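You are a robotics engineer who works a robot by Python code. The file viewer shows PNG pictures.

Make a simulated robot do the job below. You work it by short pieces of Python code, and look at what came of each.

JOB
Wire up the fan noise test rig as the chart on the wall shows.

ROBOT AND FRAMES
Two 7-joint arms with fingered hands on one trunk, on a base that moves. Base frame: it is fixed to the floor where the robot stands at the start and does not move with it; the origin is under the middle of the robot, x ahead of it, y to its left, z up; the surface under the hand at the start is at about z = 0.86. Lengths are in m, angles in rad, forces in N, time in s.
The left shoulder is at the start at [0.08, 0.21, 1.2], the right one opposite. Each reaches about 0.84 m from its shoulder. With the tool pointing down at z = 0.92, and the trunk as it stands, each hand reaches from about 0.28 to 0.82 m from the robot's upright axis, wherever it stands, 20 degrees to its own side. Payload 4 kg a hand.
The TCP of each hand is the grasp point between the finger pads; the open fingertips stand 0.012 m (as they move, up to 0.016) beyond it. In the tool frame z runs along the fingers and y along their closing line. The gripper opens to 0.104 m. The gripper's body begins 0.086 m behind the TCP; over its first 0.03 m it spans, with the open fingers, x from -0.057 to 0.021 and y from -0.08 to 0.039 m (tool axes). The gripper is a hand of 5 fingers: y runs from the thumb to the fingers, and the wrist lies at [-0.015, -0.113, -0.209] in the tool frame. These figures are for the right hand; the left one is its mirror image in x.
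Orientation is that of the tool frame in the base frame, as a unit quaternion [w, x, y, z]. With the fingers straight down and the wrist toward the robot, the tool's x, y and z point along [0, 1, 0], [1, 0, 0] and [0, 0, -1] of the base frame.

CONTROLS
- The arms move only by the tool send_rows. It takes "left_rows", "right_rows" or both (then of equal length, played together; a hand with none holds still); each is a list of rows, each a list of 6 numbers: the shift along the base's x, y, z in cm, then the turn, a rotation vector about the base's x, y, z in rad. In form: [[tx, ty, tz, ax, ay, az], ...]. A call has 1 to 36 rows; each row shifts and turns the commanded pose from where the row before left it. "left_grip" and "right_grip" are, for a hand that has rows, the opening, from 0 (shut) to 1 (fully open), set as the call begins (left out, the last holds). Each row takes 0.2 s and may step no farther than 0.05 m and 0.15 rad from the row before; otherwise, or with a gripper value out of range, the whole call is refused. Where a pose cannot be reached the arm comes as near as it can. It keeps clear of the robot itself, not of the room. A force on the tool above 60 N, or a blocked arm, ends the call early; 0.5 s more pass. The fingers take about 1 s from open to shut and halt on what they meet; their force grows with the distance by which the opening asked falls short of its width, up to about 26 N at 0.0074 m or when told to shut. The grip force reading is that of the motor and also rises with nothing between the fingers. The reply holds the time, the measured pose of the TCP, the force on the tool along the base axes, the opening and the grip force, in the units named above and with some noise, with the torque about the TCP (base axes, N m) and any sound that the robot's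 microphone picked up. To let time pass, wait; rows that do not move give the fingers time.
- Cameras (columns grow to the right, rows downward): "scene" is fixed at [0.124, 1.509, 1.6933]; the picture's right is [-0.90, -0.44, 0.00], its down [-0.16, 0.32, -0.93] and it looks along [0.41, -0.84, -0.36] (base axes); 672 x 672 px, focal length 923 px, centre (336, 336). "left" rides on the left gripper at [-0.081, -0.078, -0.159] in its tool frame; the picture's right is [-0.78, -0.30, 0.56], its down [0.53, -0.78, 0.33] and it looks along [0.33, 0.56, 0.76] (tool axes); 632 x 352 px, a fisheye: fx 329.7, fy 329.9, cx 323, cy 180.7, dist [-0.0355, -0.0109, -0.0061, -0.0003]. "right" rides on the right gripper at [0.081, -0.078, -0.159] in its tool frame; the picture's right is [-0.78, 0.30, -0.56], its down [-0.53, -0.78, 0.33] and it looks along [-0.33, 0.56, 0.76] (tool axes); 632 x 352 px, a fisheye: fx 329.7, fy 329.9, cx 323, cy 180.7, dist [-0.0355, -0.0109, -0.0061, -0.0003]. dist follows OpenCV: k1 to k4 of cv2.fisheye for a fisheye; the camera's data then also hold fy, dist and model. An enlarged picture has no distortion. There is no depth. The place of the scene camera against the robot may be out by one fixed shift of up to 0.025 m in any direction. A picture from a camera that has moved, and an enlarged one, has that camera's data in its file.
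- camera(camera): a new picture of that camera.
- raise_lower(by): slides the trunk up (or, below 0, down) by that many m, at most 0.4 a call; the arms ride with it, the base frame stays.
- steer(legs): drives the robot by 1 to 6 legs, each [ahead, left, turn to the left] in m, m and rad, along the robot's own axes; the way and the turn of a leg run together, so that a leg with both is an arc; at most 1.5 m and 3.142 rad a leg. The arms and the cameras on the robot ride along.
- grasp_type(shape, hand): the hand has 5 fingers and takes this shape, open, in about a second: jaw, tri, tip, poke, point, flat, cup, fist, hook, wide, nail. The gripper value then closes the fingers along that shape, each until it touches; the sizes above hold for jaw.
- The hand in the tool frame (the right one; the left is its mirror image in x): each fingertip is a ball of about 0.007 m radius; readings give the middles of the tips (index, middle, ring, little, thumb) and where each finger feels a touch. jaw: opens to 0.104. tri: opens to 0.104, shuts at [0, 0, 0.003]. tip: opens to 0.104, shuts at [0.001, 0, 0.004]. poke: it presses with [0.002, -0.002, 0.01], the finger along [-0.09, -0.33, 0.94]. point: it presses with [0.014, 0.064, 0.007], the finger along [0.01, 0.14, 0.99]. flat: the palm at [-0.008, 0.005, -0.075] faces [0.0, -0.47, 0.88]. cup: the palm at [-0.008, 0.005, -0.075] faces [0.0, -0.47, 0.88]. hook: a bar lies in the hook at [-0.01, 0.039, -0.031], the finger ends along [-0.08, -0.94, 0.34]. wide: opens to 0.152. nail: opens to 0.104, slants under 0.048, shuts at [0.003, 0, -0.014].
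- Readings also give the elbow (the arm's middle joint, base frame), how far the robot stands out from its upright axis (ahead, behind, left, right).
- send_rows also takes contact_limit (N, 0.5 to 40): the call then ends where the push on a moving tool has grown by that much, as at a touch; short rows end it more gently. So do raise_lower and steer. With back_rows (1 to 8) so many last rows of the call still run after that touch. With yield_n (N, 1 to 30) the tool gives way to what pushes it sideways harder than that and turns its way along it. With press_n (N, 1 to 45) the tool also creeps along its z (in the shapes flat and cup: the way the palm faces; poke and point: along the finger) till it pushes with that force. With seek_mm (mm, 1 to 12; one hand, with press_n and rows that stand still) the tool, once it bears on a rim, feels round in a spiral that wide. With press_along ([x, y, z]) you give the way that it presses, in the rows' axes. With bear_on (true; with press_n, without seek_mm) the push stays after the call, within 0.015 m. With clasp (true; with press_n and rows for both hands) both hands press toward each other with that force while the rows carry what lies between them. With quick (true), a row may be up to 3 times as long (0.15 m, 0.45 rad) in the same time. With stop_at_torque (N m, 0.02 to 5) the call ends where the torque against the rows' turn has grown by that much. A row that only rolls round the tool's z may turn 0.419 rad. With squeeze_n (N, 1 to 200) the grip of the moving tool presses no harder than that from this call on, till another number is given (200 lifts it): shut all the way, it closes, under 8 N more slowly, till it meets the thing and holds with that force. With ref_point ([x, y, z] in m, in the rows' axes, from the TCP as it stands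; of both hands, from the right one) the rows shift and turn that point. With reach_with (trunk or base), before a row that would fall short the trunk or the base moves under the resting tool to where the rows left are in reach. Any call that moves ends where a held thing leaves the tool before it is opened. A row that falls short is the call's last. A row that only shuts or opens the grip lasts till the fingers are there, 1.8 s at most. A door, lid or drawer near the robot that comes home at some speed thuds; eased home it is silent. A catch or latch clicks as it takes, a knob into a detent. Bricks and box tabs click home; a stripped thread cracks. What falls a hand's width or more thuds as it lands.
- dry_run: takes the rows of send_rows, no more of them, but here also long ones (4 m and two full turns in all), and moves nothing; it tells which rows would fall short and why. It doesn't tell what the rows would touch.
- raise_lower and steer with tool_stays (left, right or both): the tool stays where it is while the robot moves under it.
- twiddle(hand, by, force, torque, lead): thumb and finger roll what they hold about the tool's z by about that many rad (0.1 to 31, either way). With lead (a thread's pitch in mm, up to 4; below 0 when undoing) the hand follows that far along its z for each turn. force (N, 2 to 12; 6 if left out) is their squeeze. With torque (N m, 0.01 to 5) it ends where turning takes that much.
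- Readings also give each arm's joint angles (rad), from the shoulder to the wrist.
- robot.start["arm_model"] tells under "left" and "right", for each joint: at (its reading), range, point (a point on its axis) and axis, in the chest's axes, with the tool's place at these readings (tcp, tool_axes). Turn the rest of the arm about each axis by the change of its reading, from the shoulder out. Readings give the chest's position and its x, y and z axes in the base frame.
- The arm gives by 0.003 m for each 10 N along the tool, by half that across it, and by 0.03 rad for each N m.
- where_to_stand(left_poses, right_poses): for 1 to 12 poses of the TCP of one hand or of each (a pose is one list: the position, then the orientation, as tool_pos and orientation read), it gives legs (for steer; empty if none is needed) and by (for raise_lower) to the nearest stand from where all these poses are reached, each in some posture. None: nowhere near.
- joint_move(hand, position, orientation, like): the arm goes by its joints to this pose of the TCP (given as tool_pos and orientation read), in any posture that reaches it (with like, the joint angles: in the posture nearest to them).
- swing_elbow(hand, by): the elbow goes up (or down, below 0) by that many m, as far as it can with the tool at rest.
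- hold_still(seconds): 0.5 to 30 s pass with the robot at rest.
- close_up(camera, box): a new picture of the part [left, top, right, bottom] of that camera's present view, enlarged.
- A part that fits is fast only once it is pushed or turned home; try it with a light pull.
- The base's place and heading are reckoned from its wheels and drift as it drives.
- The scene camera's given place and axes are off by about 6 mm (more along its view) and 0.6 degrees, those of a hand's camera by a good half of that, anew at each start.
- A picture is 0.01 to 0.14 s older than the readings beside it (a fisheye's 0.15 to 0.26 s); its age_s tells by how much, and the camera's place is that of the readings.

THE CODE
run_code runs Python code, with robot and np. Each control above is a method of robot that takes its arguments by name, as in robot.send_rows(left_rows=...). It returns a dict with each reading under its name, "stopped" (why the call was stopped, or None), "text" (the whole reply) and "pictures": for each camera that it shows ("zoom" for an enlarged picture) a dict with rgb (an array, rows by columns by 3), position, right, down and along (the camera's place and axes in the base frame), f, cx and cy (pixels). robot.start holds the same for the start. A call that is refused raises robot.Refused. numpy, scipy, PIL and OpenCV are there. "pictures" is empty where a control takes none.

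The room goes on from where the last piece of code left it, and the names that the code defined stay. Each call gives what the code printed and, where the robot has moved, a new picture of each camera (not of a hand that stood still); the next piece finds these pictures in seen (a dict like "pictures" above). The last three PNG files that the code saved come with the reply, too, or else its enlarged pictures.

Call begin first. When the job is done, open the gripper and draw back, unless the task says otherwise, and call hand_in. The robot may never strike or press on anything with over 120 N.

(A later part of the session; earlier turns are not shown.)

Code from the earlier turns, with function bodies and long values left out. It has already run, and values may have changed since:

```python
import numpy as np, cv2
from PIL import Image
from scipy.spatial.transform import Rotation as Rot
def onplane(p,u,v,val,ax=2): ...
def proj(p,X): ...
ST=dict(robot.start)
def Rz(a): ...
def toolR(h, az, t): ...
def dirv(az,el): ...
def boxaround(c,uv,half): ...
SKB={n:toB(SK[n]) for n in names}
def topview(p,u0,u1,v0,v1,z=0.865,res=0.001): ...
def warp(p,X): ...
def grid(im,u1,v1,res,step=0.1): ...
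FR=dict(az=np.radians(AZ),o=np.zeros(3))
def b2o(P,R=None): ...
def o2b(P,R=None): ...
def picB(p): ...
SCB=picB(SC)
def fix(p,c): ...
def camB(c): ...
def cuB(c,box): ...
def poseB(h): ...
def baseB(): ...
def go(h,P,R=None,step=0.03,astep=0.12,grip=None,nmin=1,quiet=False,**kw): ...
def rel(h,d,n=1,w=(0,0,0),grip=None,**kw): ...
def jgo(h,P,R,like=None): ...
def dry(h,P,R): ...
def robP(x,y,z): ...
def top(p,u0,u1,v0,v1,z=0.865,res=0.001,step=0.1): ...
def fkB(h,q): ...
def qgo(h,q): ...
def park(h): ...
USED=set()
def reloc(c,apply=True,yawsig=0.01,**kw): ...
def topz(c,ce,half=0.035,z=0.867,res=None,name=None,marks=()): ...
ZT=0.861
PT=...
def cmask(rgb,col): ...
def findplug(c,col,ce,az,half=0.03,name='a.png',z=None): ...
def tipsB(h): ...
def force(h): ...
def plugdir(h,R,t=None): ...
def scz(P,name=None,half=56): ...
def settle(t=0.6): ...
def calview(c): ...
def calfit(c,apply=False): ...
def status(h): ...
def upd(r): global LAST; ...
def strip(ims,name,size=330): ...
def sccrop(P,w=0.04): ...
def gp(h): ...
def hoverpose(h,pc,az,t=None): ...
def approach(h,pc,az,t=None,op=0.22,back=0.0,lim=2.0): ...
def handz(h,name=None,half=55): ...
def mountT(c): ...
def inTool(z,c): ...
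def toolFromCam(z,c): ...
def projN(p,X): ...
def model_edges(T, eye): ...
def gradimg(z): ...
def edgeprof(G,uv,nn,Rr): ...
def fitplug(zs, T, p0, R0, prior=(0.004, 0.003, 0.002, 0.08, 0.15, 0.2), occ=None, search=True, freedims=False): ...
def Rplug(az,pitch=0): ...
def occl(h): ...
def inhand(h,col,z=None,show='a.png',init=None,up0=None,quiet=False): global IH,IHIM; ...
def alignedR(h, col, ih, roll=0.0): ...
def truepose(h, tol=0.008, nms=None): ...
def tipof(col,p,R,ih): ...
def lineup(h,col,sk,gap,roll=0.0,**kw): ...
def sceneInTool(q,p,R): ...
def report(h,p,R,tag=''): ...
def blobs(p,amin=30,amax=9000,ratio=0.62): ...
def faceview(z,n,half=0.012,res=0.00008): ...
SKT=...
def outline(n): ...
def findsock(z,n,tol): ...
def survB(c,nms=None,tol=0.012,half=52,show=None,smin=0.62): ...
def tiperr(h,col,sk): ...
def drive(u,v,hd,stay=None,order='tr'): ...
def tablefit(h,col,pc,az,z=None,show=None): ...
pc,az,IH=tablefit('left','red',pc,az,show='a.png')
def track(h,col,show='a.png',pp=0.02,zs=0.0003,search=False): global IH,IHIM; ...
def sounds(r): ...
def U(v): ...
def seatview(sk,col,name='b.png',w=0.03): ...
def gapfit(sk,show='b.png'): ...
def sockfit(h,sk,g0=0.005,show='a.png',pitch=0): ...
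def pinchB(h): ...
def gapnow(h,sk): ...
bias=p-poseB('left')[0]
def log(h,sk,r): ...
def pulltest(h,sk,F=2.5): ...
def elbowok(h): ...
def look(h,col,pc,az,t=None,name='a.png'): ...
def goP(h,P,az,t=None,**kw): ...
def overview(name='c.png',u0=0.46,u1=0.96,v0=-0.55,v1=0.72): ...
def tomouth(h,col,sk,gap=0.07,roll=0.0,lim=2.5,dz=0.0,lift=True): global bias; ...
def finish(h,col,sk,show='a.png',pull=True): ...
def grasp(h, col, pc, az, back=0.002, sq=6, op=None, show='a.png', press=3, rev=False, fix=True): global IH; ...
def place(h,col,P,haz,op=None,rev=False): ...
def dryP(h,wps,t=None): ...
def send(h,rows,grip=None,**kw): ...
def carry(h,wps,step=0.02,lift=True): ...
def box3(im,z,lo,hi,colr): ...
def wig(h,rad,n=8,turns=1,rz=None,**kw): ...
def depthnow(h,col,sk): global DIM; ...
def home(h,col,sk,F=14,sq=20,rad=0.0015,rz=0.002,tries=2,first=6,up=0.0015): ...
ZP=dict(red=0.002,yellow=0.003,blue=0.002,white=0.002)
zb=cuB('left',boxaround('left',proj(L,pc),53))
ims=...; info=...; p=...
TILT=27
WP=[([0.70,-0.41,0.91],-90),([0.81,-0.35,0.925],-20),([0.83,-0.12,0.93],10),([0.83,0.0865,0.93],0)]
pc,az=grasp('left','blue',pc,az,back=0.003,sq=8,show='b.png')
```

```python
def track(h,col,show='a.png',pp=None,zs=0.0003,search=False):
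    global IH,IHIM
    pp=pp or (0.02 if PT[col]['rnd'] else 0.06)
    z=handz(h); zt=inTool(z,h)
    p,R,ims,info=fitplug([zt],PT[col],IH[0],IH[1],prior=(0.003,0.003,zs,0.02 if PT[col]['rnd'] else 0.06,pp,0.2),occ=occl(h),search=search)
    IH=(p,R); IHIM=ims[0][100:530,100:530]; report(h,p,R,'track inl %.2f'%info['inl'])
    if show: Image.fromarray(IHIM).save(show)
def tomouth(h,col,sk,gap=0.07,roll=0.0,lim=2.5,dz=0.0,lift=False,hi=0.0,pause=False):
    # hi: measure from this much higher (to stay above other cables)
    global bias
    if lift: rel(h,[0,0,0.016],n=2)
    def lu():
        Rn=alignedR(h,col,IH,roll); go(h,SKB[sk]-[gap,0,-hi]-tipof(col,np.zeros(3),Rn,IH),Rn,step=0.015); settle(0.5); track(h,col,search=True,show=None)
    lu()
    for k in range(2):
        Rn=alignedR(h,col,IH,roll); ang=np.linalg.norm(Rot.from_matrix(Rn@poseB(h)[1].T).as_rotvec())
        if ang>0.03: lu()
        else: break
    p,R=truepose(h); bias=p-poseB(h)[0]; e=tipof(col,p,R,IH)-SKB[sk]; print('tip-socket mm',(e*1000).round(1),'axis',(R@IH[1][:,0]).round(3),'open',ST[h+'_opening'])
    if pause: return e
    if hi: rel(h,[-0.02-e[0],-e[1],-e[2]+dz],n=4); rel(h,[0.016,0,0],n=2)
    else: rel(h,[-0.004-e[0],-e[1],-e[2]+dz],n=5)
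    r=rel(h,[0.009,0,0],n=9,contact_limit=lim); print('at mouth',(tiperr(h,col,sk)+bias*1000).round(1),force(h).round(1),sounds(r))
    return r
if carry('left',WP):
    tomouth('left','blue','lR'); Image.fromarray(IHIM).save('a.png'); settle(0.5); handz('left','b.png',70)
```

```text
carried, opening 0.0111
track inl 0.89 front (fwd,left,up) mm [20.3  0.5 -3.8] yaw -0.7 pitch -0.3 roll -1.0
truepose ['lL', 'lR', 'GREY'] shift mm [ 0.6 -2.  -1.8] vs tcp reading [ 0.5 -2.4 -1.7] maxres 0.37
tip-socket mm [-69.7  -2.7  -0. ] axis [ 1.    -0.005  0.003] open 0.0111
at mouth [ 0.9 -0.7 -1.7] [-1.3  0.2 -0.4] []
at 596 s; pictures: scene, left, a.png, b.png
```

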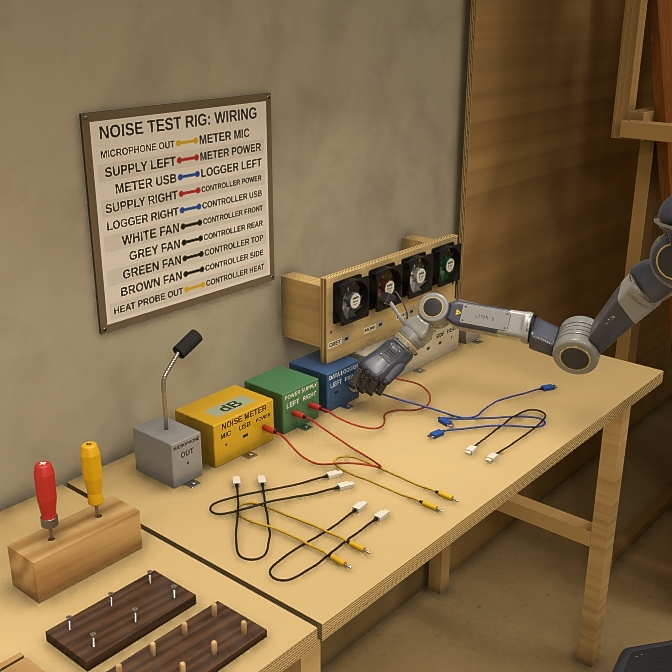

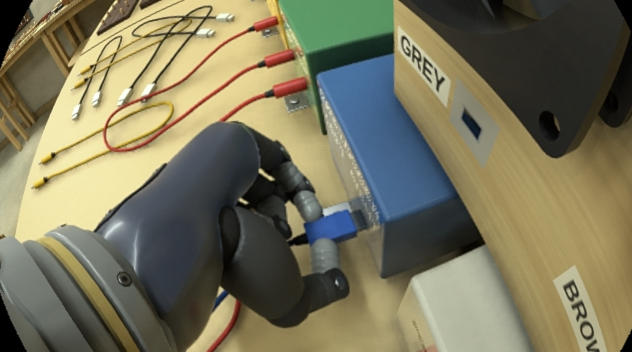

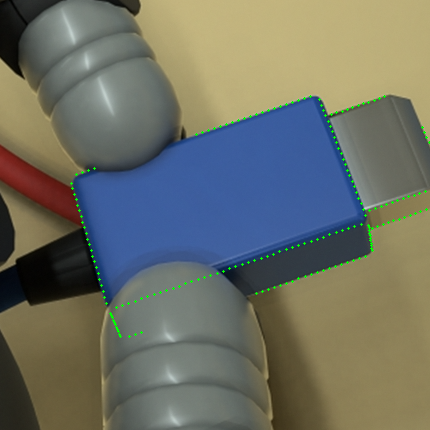

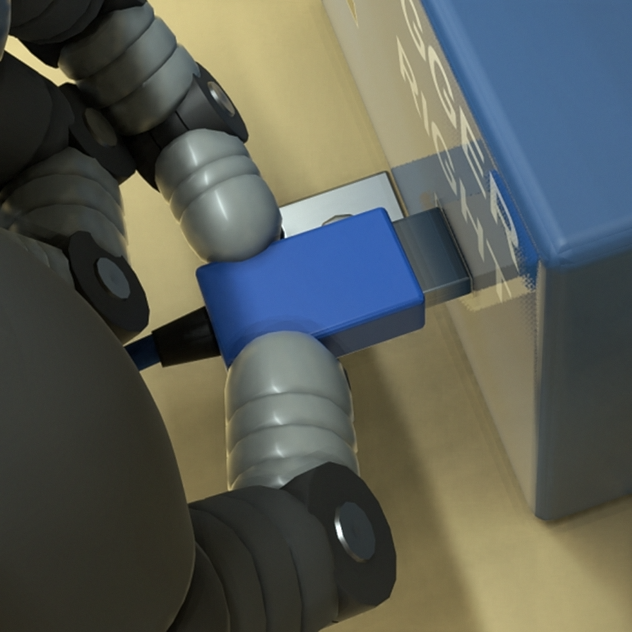

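```python
ZP['blue']=0.0038
ok=home('left','blue','lR',up=0.0005,rad=0.0012,rz=0.0015)
if ok: finish('left','blue','lR')
else: handz('left','b.png',70); seatview('lR','blue','c.png')
```

```text
pinch [-26.5   0.1   3.9] gap 7.5 (0.83) F [-6.   1.   0.6] op 0.0099 g 20.1 [] 
pinch [-19.    1.7   4.1] gap 1.3 (0.86) F [-10.4   1.1  -0.4] op 0.01 g 19.9 [] 
pinch [-16.7  -0.4   2.9] gap 0.8 (0.79) F [-13.8  -0.    0.1] op 0.0098 g 20.2 ['heard: snap'] 
pull [-20.9  -1.6   3. ] [ 3.2  1.9 -1.9] []
lR gap mm 0.1 score 2.6
at 613 s; pictures: scene, left, a.png
```

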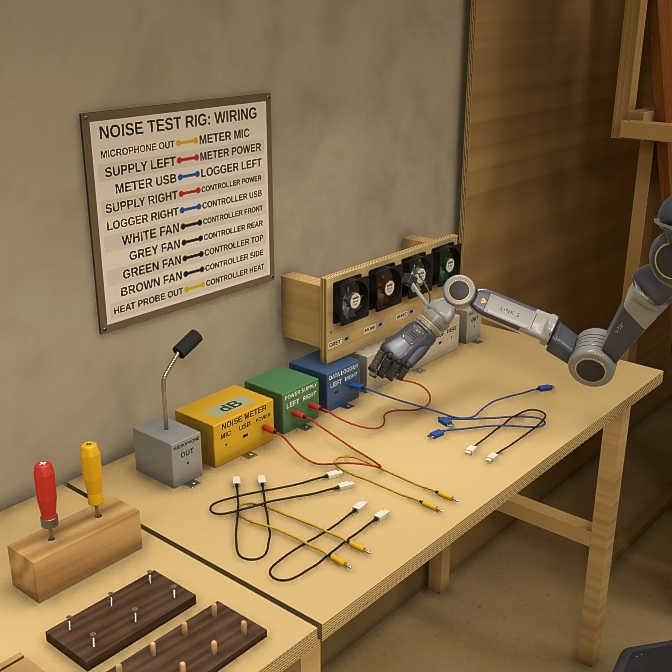

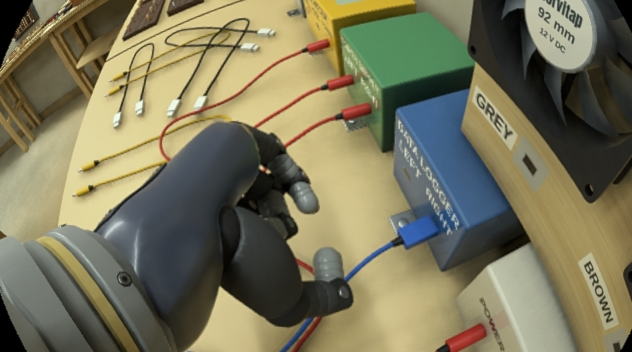

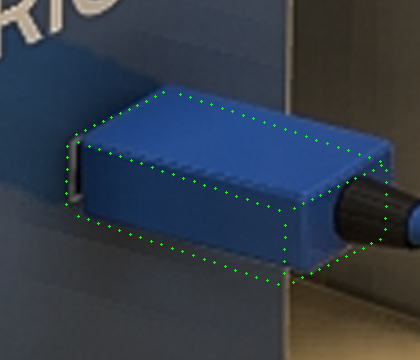

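```python
def seatlook(h,sk,name='a.png',t=27):
    goP(h,SKB[sk]+[-0.040,-0.02,0.03],0,t=t); settle(0.5); L=camB(h); z=cuB(h,boxaround(h,proj(L,SKB[sk]),53)); uv=proj(z,SKB[sk]-[0.005,0,0]).astype(int)
    im=cv2.resize(z['rgb'][max(uv[1]-130,0):uv[1]+130,max(uv[0]-150,0):uv[0]+110],(520,520),interpolation=cv2.INTER_CUBIC)
    if name: Image.fromarray(im).save(name)
    return im
a=seatlook('left','lR',None); b=seatlook('left','cPOW',None); strip([a,b],'a.png',500)
```

```text
at 616 s; pictures: scene, left, a.png
```

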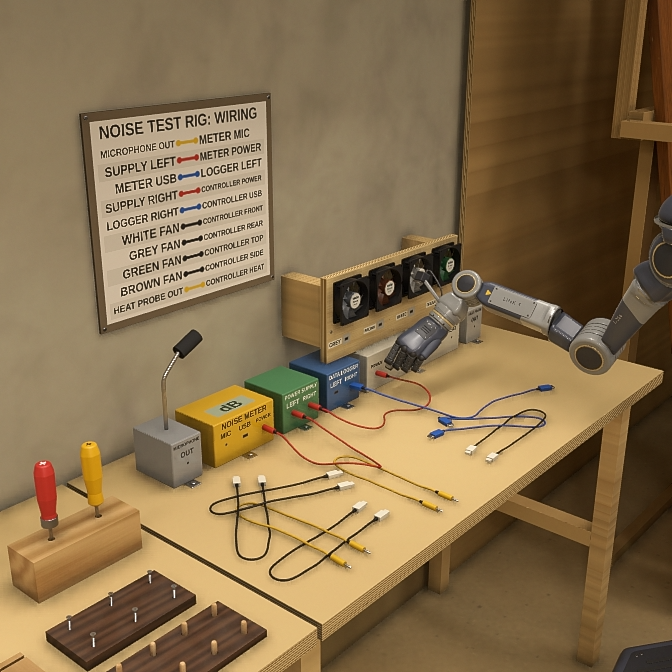

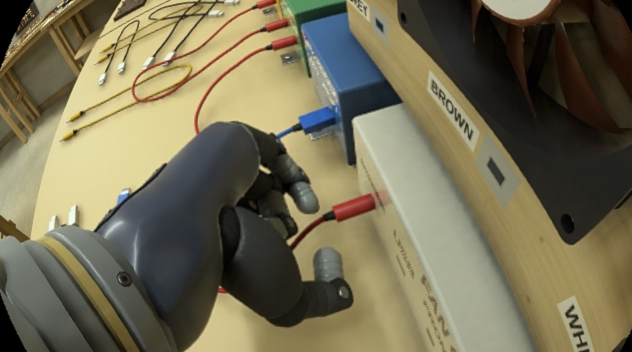

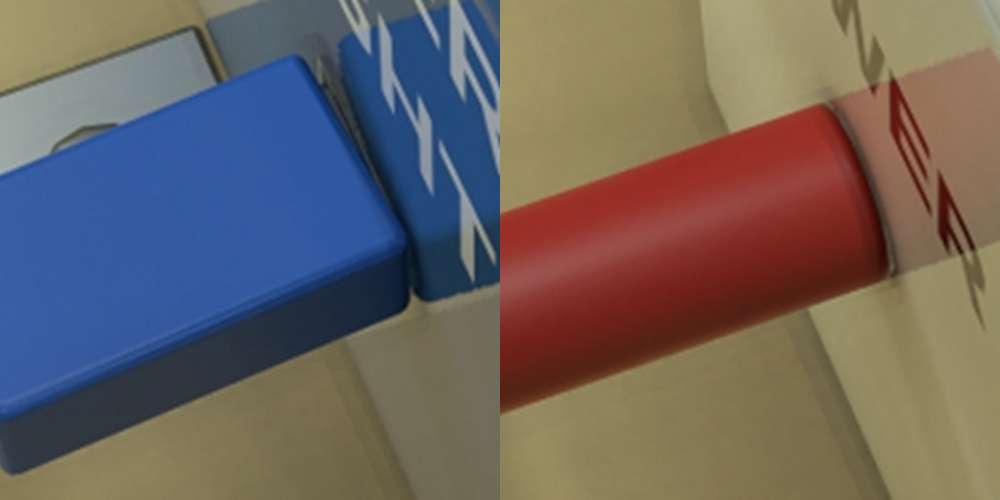

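```python
def regrip(h,sk,t,gap=0.0,back=None,dzp=None,sq=15,droop=0.0):
    global bias,IH,TILT
    col=SKT[sk]; T=PT[col]; TILT=t; back=back or T['L']/2+0.004; dzp=ZP[col]*0.6 if dzp is None else dzp
    G=SKB[sk]+[-gap-back,0,dzp-droop]
    goP(h,G+[-0.045,0,0.028],0,grip=(T['w']+0.009)/0.104); settle(0.5); p,R=truepose(h); bias=p-poseB(h)[0]; d=G-(p+R@gp(h))
    rel(h,[d[0],d[1],0.0],n=4); r=rel(h,[0,0,d[2]],n=5,contact_limit=3)
    rel(h,[0,0,0],n=6,grip=0.0,squeeze_n=sq); status(h)
    Rt=toolR(h,0,t); IH=(gp(h)+Rt.T@np.array([back,0,-dzp]),Rt.T); track(h,col,search=True,show=None)
def square(h,col,sk,F=13):
    kw=dict(press_along=U([1,0,0]))
    for k in range(2):
        r=rel(h,[0,0,0],n=4,press_n=F,**kw); f=Rz(FR['az']).T@np.array(r[h+'_mean force'])
        e=pinchB(h)+bias-SKB[sk]
        if sounds(r): print(sounds(r))
        if k==0: rel(h,[0,np.clip(f[1]*0.0004-e[1]*0.3,-0.0015,0.0015),np.clip(f[2]*0.0005,-0.0015,0.0015)],n=1)
    g,inl=depthnow(h,col,sk); print('square',(e*1000).round(1),f.round(1),'gap %.1f'%g)
    for k in range(6):
        f=force(h)
        if f[0]>-1.5: break
        rel(h,[max(f[0]*0.00035,-0.004),np.clip(f[1]*0.0002,-0.001,0.001),np.clip(f[2]*0.0003,-0.001,0.001)],n=1)
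def finish(h,col,sk,show='a.png',pull=False):
    square(h,col,sk)
    if pull: pulltest(h,sk,2.0)
    rel(h,[0,0,0],n=4,grip=(PT[col]['w']+0.008)/0.104); rel(h,[-0.012,0,0.028],n=3); USED.add(sk)
    a=seatlook(h,sk,None,t=TILT) if TILT>=25 else None
    rel(h,[-0.04,0,0.02],n=3); settle(0.5); g=gapfit(sk,show='_g.png')
    b=np.array(Image.open('_g.png')); b=np.pad(b,((30,30),(0,0),(0,0)))
    import os; os.remove('_g.png')
    strip([b] if a is None else [a,b],show,380); return g
regrip('left','lR',28); finish('left','blue','lR')
```

```text
truepose ['lL', 'GREY'] shift mm [ 0.7 -2.3 -0.5] vs tcp reading [ 1.7 -3.3 -0. ] maxres 0.3
left open 0.0084 grip 14.9 tips [-0.0033, 0.0113, -0.0129] [-0.0019, -0.0155, -0.0143] touch [[-0.0002, 0.0063, -0.0085], None, None, None, [-0.0013, -0.0102, -0.0097]] F [-1.1 -1.4  0.9]
track inl 0.71 front (fwd,left,up) mm [18.3 -0.4 -2.7] yaw 1.0 pitch -2.7 roll -1.7
square [-15.2   1.6   1.5] [-11.6  -0.9   0.3] gap -0.6
lR gap mm -0.5 score 3.3
at 633 s; pictures: scene, left, a.png
```

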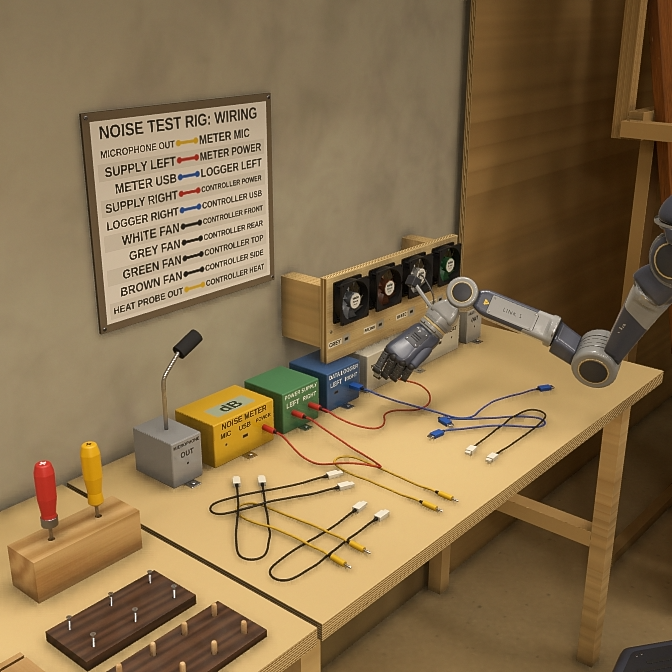

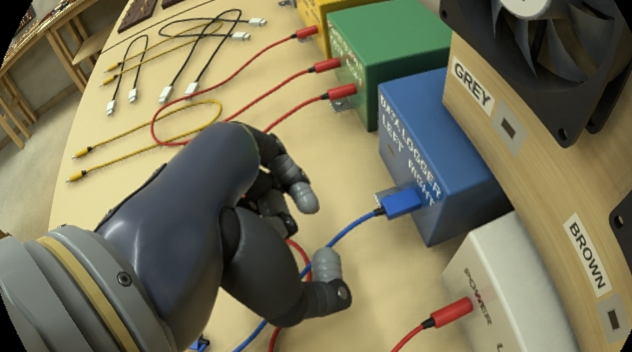

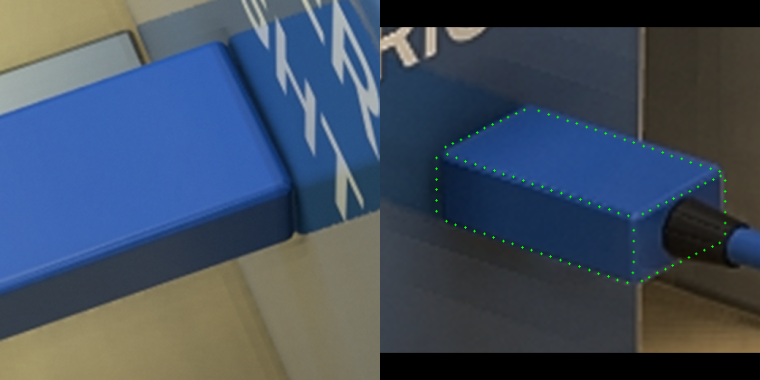

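```python
goP('left',[0.76,-0.16,0.97],-15); settle(); reloc('left')
print(onplane(SCB,546,388,0.865),onplane(SCB,552,386,0.865))
TILT=27; goP('left',[0.70,-0.2,0.95],-80)
pc,az=look('left','blue',onplane(SCB,546,388,0.865),-110)
pc,az=grasp('left','blue',pc,az,back=0.003,sq=8,show='b.png')
```

```text
reloc ['cUSB', 'cFRONT', 'cREAR', 'cTOP', 'cSIDE', 'cHEAT', 'WHITE'] du,dv mm [0.4 0.7] yaw deg 0.03 dz 2.0 maxres mm 0.39
[ 0.6504 -0.2525  0.865 ] [ 0.6455 -0.2715  0.865 ]
blue centre [ 0.6534 -0.2472] az -120.75 len 0.029 wid 0.0192
tips mid [ 0.655  -0.2438  0.8679] want [ 0.6549 -0.2446  0.8683]
tablefit [ 0.6528 -0.2452  0.8654] -120.8 inl 0.82 rel. pinch mm [ 2.9  0.7 -5.3]
left open 0.0113 grip 8.0 tips [-0.0034, 0.012, -0.0143] [-0.0037, -0.0144, -0.0153] touch [[0.0007, 0.008, -0.0098], None, None, None, [-0.0016, -0.0089, -0.0134]] F [-0.4 -0.3  3.3]
tablefit [ 0.655  -0.2464  0.8655] -118.8 inl 0.80 rel. pinch mm [ 2.9  1.6 -4.8]
 front (fwd,left,up) mm [16.8  2.1 -4.9] yaw 1.9 pitch -0.3 roll 0.3
at 651 s; pictures: scene, left, a.png, b.png
```

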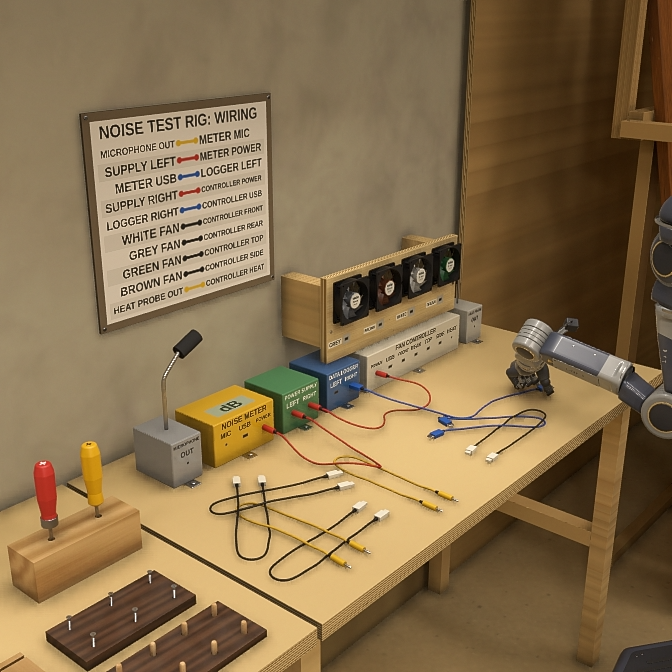

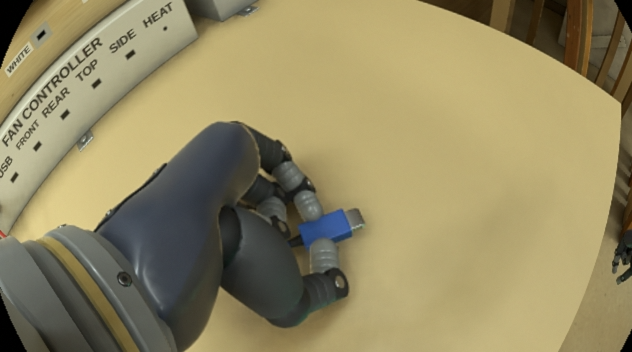

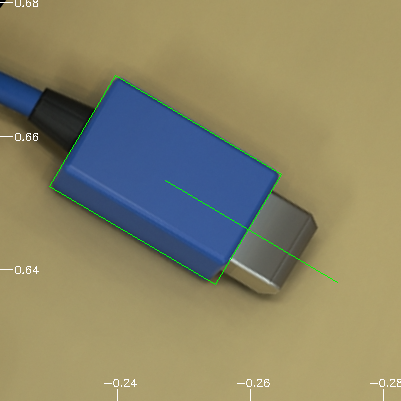

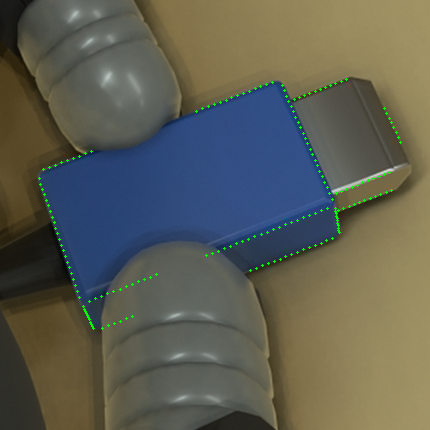

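```python
def tablefit(h,col,pc,az,z=None,show=None,contact=False):
    T=PT[col]; z=dict(z or handz(h)); p,R=toolFromCam(z,h)
    if contact:
        zc=(p+R@gp(h))[2]; zt=np.mean(tipsB(h),0)[2]; zz=(zc+zt)/2; want=ZT+0.0078 if abs(zz-ZT-0.0078)<0.0022 else zz
        if want==zz: print('pinch stands high: %.1f mm'%((zz-ZT)*1000))
        z['position']=z['position']+[0,0,want-zc]; p,R=toolFromCam(z,h)
    oc=[(p+R@c_,r_) for c_,r_ in occl(h)]
    pf,Rf,ims,info=fitplug([z],T,np.array([pc[0],pc[1],ZT+T['h']/2])+T['L']/2*dirv(az,0),Rplug(az),prior=(0.004,0.004,0.0002,0.01,0.005,0.2),occ=oc)
    az=np.degrees(np.arctan2(Rf[1,0],Rf[0,0])); c_=pf-Rf[:,0]*T['L']/2
    if show: Image.fromarray(ims[0][100:530,100:530]).save(show)
    print('tablefit',c_,round(az,1),'inl %.2f'%info['inl'],'rel. pinch mm',(Rplug(az).T@(c_-p-R@gp(h))*1000).round(1)); return c_,az,(R.T@(pf-p),R.T@Rf)
def grasp(h,col,pc,az,back=0.002,sq=6,op=None,show='a.png',press=3,rev=False):
    global IH
    op=op or (PT[col]['w']+0.010)/0.104; haz=az+(180 if rev else 0); bk=-back if rev else back
    approach(h,pc,haz,op=op,back=bk); elbowok(h)
    c2,a2,_=tablefit(h,col,pc,az)
    rel(h,[0,0,0],n=3,press_n=press,press_along=[0,0,-1])
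    r=rel(h,[0,0,0],n=9,grip=0.0,squeeze_n=sq,press_n=press,press_along=[0,0,-1]); settle(0.5); status(h)
    c2,a2,IH=tablefit(h,col,c2,a2,show=show,contact=True); report(h,*IH); return c2,a2
pc,az,IH=tablefit('left','blue',pc,az,contact=True); report('left',*IH)
if carry('left',[([0.71,-0.22,0.91],-60),([0.79,-0.09,0.92],-10)]):
    tomouth('left','blue','cUSB',hi=0.01); Image.fromarray(IHIM).save('a.png'); settle(0.5); handz('left','b.png',70); print(depthnow('left','blue','cUSB'))
```

```text
tablefit [ 0.6545 -0.2461  0.8652] -118.8 inl 0.89 rel. pinch mm [ 2.9  1.  -3.6]
 front (fwd,left,up) mm [16.8  1.6 -3.7] yaw 2.0 pitch -0.3 roll 0.1
carried, opening 0.0113
track inl 0.87 front (fwd,left,up) mm [16.6  0.8 -3.9] yaw 0.1 pitch -1.0 roll -4.8
track inl 0.84 front (fwd,left,up) mm [16.6  0.8 -3.9] yaw 0.1 pitch -1.0 roll -4.8
truepose ['lL', 'cUSB', 'cFRONT', 'cREAR', 'BROWN'] shift mm [ 1.1  0.  -1. ] vs tcp reading [ 1.1 -1.5 -0. ] maxres 0.64
tip-socket mm [-66.5  -0.2  10.1] axis [ 1.     0.006 -0.   ] open 0.0113
at mouth [1.7 0.8 0.2] [-0.7 -0.3 -0.3] []
(np.float64(7.244864573466292), 0.8947368421052632)
at 665 s; pictures: scene, left, a.png, b.png
```

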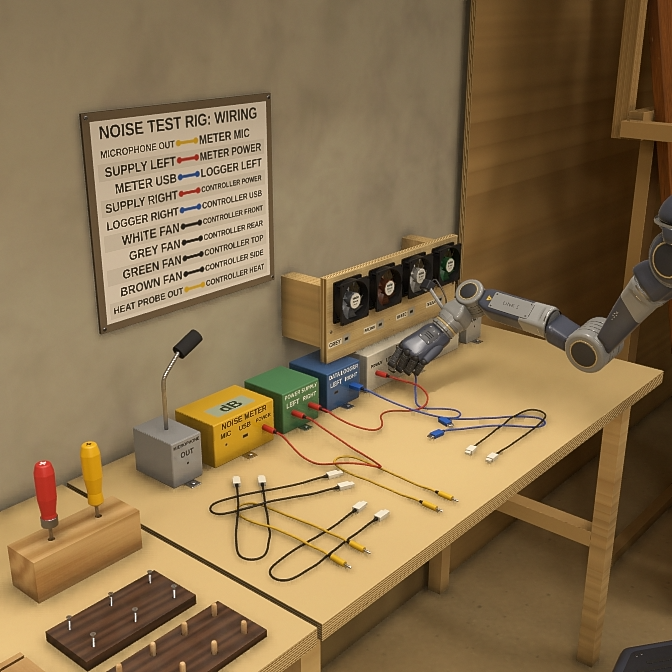

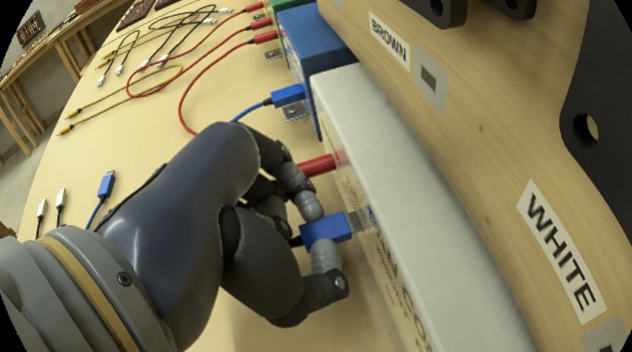

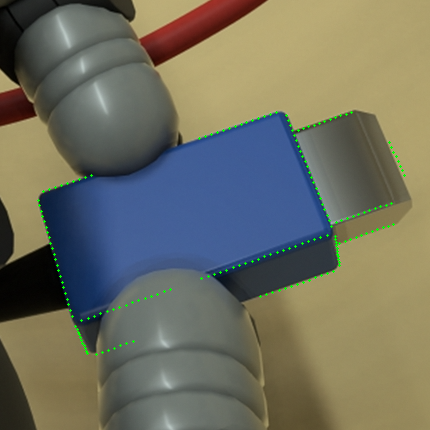

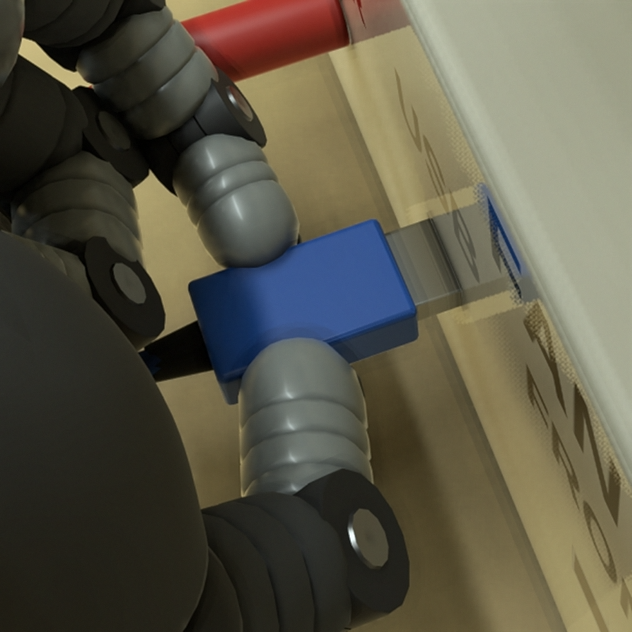

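```python
ok=home('left','blue','cUSB',up=0.0003,rad=0.0012,rz=0.0015)
if ok: finish('left','blue','cUSB'); goP('left',[0.62,-0.35,1.03],-40); overview('c.png')
else: handz('left','b.png',70); seatview('cUSB','blue','c.png')
```

```text
pinch [-22.5  -1.5   4.2] gap 7.1 (0.91) F [-6.2  0.2  0.1] op 0.0094 g 20.1 [] 
pinch [-16.6  -0.5   3.2] gap 2.9 (0.84) F [-11.3  -0.5   2.3] op 0.0094 g 20.1 [] 
pinch [-14.3  -0.8   3.9] gap 0.3 (0.84) F [-14.   -0.7  -0.1] op 0.0093 g 19.8 ['heard: snap'] 
square [-14.2  -0.7   3.6] [-13.6  -0.7   0.9] gap -0.0
cUSB gap mm 0.2 score 3.7
at 687 s; pictures: scene, left, a.png, c.png
```

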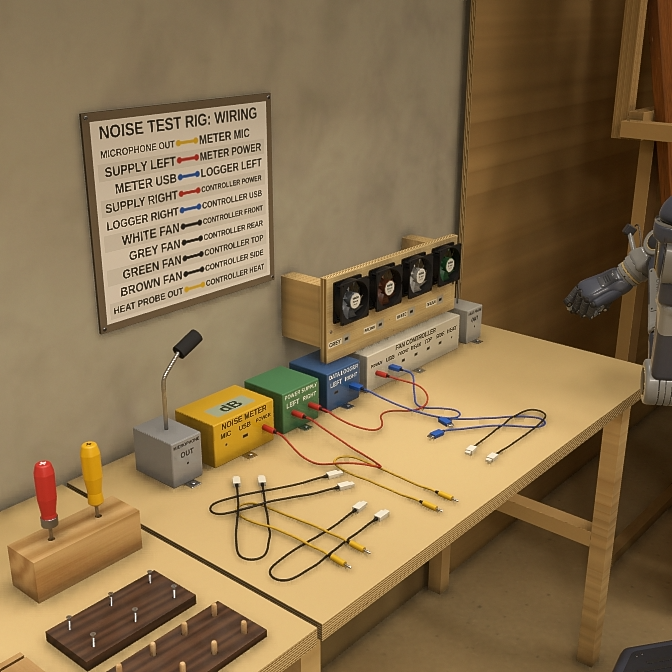

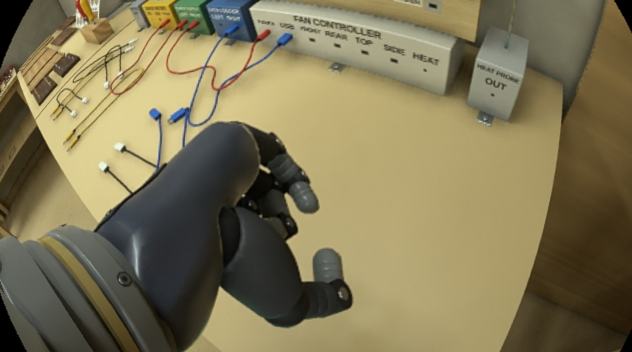

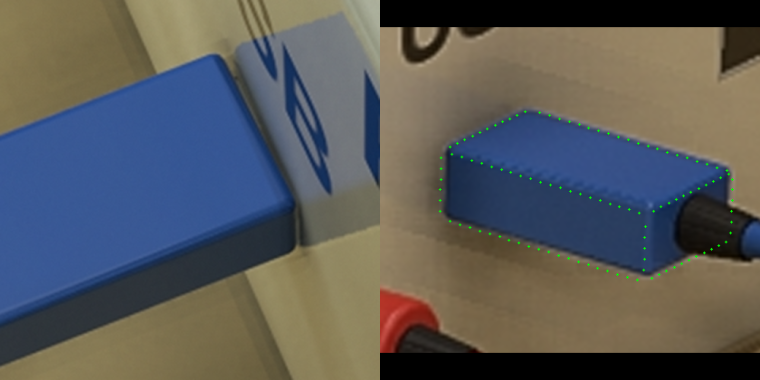

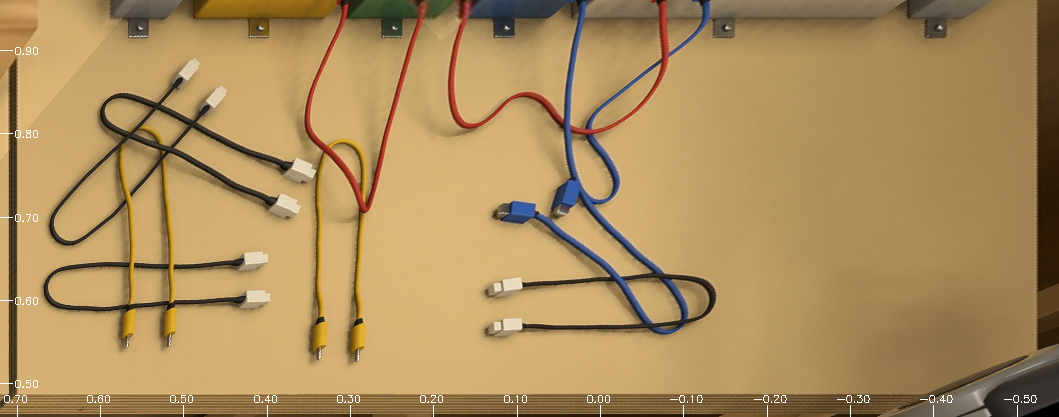

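```python
goP('left',[0.62,-0.1,1.0],10,t=25)
drive(0.16,-0.32,-35,stay='left')
goP('left',[0.74,-0.16,0.97],-10,t=27); settle(); reloc('left')
goP('left',[0.56,-0.06,0.97],40,t=25); settle(); print(ST['left_joint angles'])
L=camB('left'); z=cuB('left',boxaround('left',proj(L,[0.66,0.0,0.865]),120)); Image.fromarray(top(z,0.53,0.80,-0.16,0.16,res=0.00045,step=0.05)).save('a.png')
z=cuB('scene',[420,385,560,475]); Image.fromarray(z['rgb'][100:570]).save('b.png')
```

```text
base [  0.1603  -0.3149 -35.6237] None
reloc ['cFRONT', 'cREAR', 'cTOP', 'cSIDE', 'cHEAT', 'WHITE'] du,dv mm [-1.7  2.2] yaw deg 0.09 dz 1.8 maxres mm 0.23
[-0.866, 0.492, 1.717, 2.145, -1.264, -1.696, 1.703]
at 699 s; pictures: scene, right, left, a.png, b.png
```

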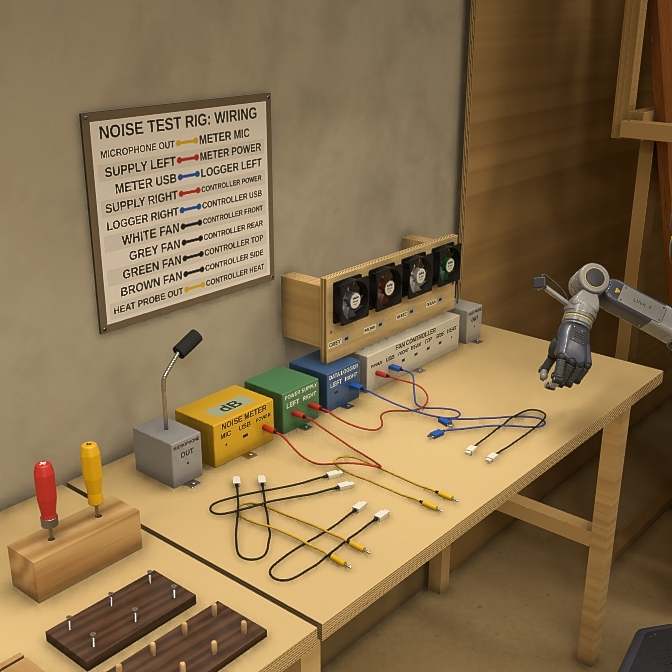

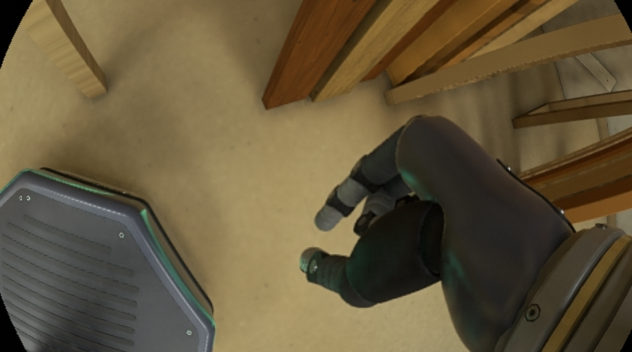

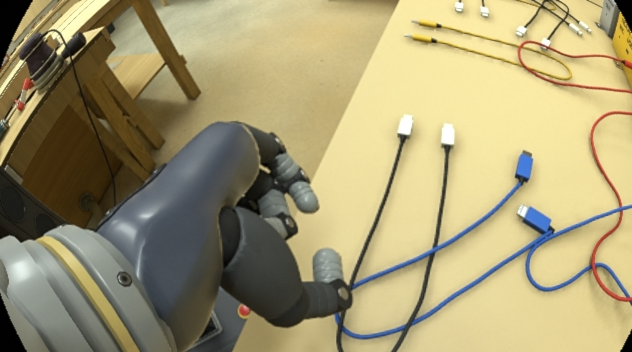

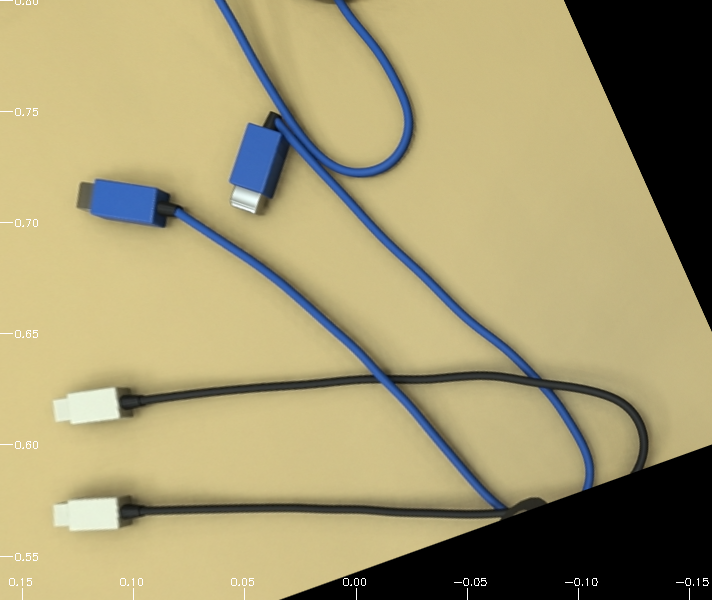

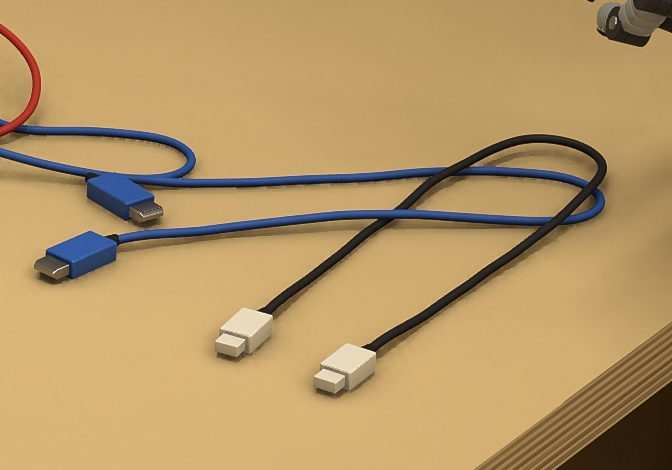

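```python
TILT=27
WP=[([0.61,0.08,0.91],60),([0.70,-0.04,0.925],10),([0.79,-0.10,0.925],0)]
dryP('left',[([0.58,0.06,0.93],90),([0.569,0.115,0.868],90)]+WP)
pc,az=look('left','white',[0.569,0.115],90); print(ST['left_joint angles'])
L=camB('left'); zb=cuB('left',boxaround('left',proj(L,pc),53)); qb=sccrop(pc,0.025)
p,R,ims,info=fitplug([zb],PT['white'],pc+0.010*dirv(az,0),Rplug(az),prior=(0.004,0.004,0.0001,0.005,0.005,0.2),freedims=True); print(p,info['T'],info['inl'],info['x'])
uv=proj(zb,pc).astype(int); Image.fromarray(cv2.resize(ims[0][uv[1]-120:uv[1]+120,uv[0]-120:uv[0]+160],None,fx=2,fy=2)).save('b.png'); Image.fromarray(qb['rgb']).save('c.png')
```

```text
10 every row is in reach
white centre [0.5672 0.1184] az 92.0 len 0.0303 wid 0.0142
[0.309, 0.801, 1.285, 1.388, -1.553, -1.7, 2.286]
[0.5687 0.1245 0.8655] {'L': np.float64(0.02166285513452772), 'w': np.float64(0.013557121712668825), 'h': np.float64(0.009649657042827341), 'pin': np.float64(0.00827822814321099), 'pw': np.float64(0.009746594323919038), 'ph': np.float64(0.005002926016726157), 'rnd': False} 0.896551724137931 [-0.004  -0.0017 -0.     -0.0007 -0.0052  0.0139]
at 702 s; pictures: scene, left, a.png, b.png, c.png
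```

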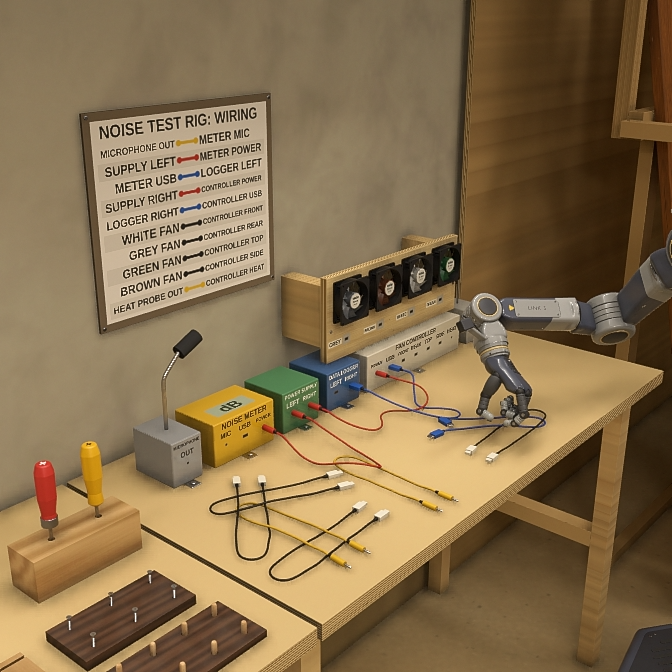

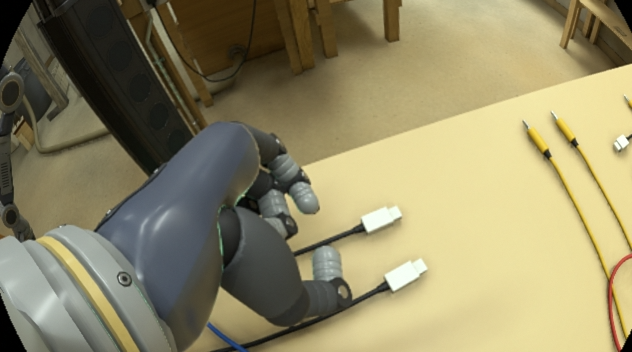

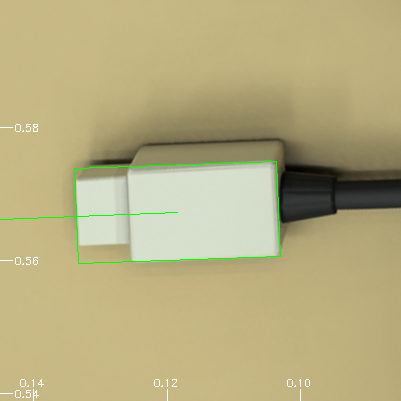

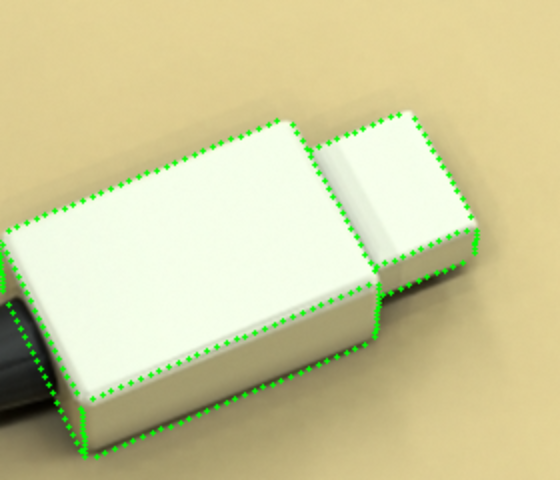

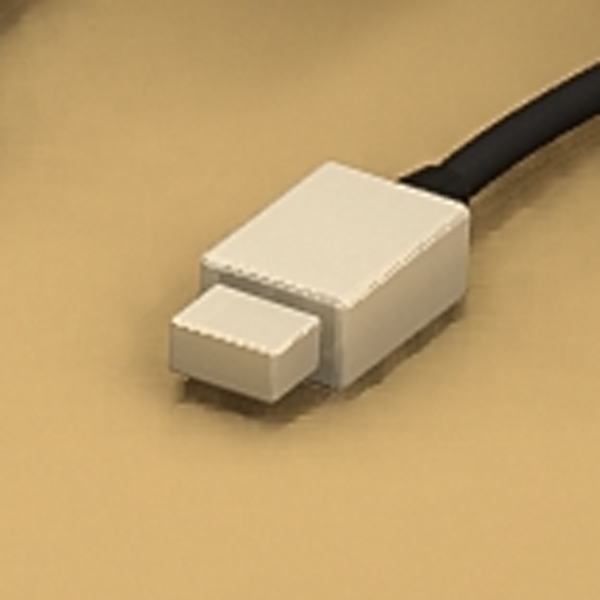

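```python
PT['white'].update(L=0.022,w=0.0138,h=0.009,pin=0.008,pw=0.0098,ph=0.005)
def look(h,col,pc,az,t=None,name='a.png',rev=False):
    T=PT[col]; pc=np.array([pc[0],pc[1],ZT+T['h']/2]); r=go(h,*hoverpose(h,pc,az+(180 if rev else 0),t),grip=0.22); settle(); elbowok(h)
    o=findplug(h,col,pc,az,name=name)
    if o is None: return None
    pc,az=o
    if col=='white': pc=pc-0.004*dirv(az,0)
    L=camB(h); z=cuB(h,boxaround(h,proj(L,pc),53))
    pf,Rf,ims,info=fitplug([z],T,pc+T['L']/2*dirv(az,0),Rplug(az),prior=(0.004,0.004,0.0002,0.01,0.005,0.2))
    az=np.degrees(np.arctan2(Rf[1,0],Rf[0,0])); pc=pf-Rf[:,0]*T['L']/2; print('look fit',pc,round(az,1),'inl %.2f'%info['inl'])
    uv=proj(z,pc).astype(int).clip(170,460); Image.fromarray(ims[0][uv[1]-170:uv[1]+170,uv[0]-170:uv[0]+170]).save(name)
    return pc,az
pc=p-R[:,0]*0.011; az=92.5
pc,az=grasp('left','white',pc,az,back=0.002,sq=8,op=0.2,show='b.png')
```

```text
tips mid [0.5698 0.1137 0.8743] want [0.5693 0.1115 0.8683]
tablefit [0.5678 0.1128 0.8656] 92.6 inl 0.83 rel. pinch mm [-0.2  0.8 -9.7]
left open 0.0085 grip 8.6 tips [-0.0022, 0.011, -0.0122] [-0.0033, -0.0137, -0.0155] touch [[0.0001, 0.0058, -0.0083], None, None, None, [0.0015, -0.0076, -0.0084]] F [-0.1  0.2  2. ]
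pinch stands high: 12.3 mm
tablefit [0.57   0.1117 0.8654] 92.1 inl 0.89 rel. pinch mm [-0.3  0.  -7.9]
 front (fwd,left,up) mm [10.7 -0.1 -7.9] yaw -0.6 pitch 0.3 roll -0.5
at 712 s; pictures: scene, left, b.png
```

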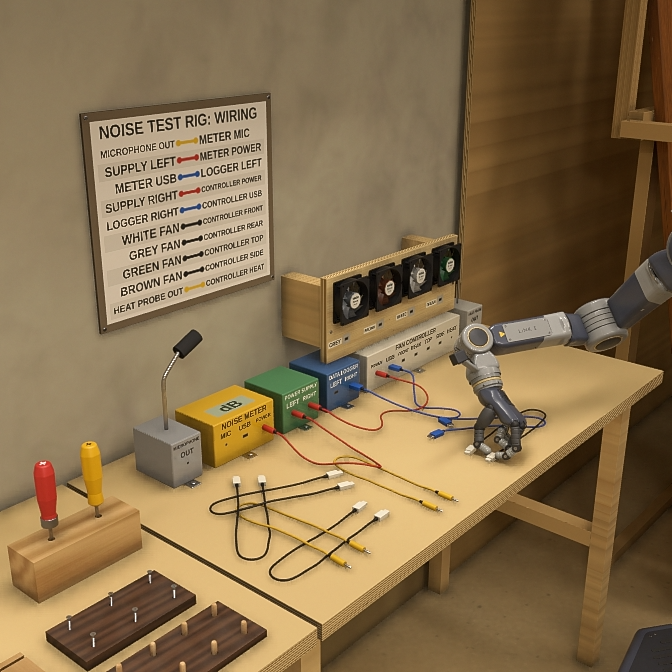

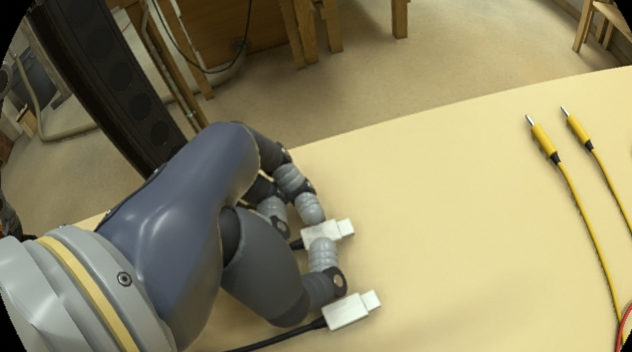

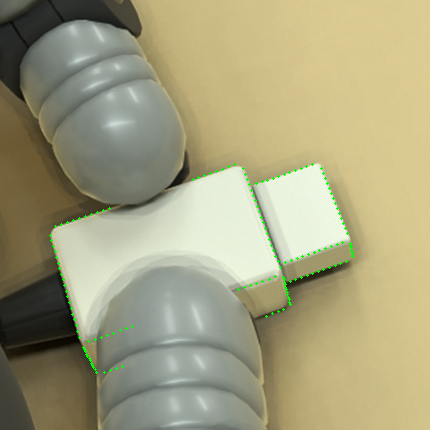

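```python
def slide(h,col,P,haz,back=0.002,sq=8,rev=False,show='b.png'):
    rel(h,[0,0,0.003],n=1); z=pinchB(h)[2]; goP(h,[P[0],P[1],z],haz,step=0.01)
    rel(h,[0,0,-0.003],n=2); rel(h,[0,0,0],n=4,grip=(PT[col]['w']+0.010)/0.104); settle(0.5)
    pc,az,_=tablefit(h,col,pinchB(h),haz+(180 if rev else 0)); rel(h,[0,0,0.012],n=2)
    return grasp(h,col,pc,az,back=back,sq=sq,show=show,rev=rev)
pc,az=slide('left','white',[0.572,0.155],88)
```

```text
tablefit [0.5722 0.1554 0.8656] 87.5 inl 0.83 rel. pinch mm [-0.3  0.6 -8. ]
tips mid [0.5733 0.1531 0.8694] want [0.5721 0.1534 0.8683]
tablefit [0.5713 0.1538 0.8654] 87.5 inl 0.83 rel. pinch mm [-0.8  0.5 -4.5]
left open 0.0092 grip 8.5 tips [-0.0034, 0.0108, -0.0139] [-0.0027, -0.0143, -0.0146] touch [[0.0007, 0.0073, -0.0102], None, None, None, [-0.0021, -0.0075, -0.013]] F [0.2 0.9 3.5]
tablefit [0.5726 0.1518 0.8655] 88.1 inl 0.84 rel. pinch mm [-1.4  0.6 -3.3]
 front (fwd,left,up) mm [ 9.5  0.6 -3.2] yaw 0.3 pitch 0.1 roll -0.9
at 727 s; pictures: scene, left, b.png
```

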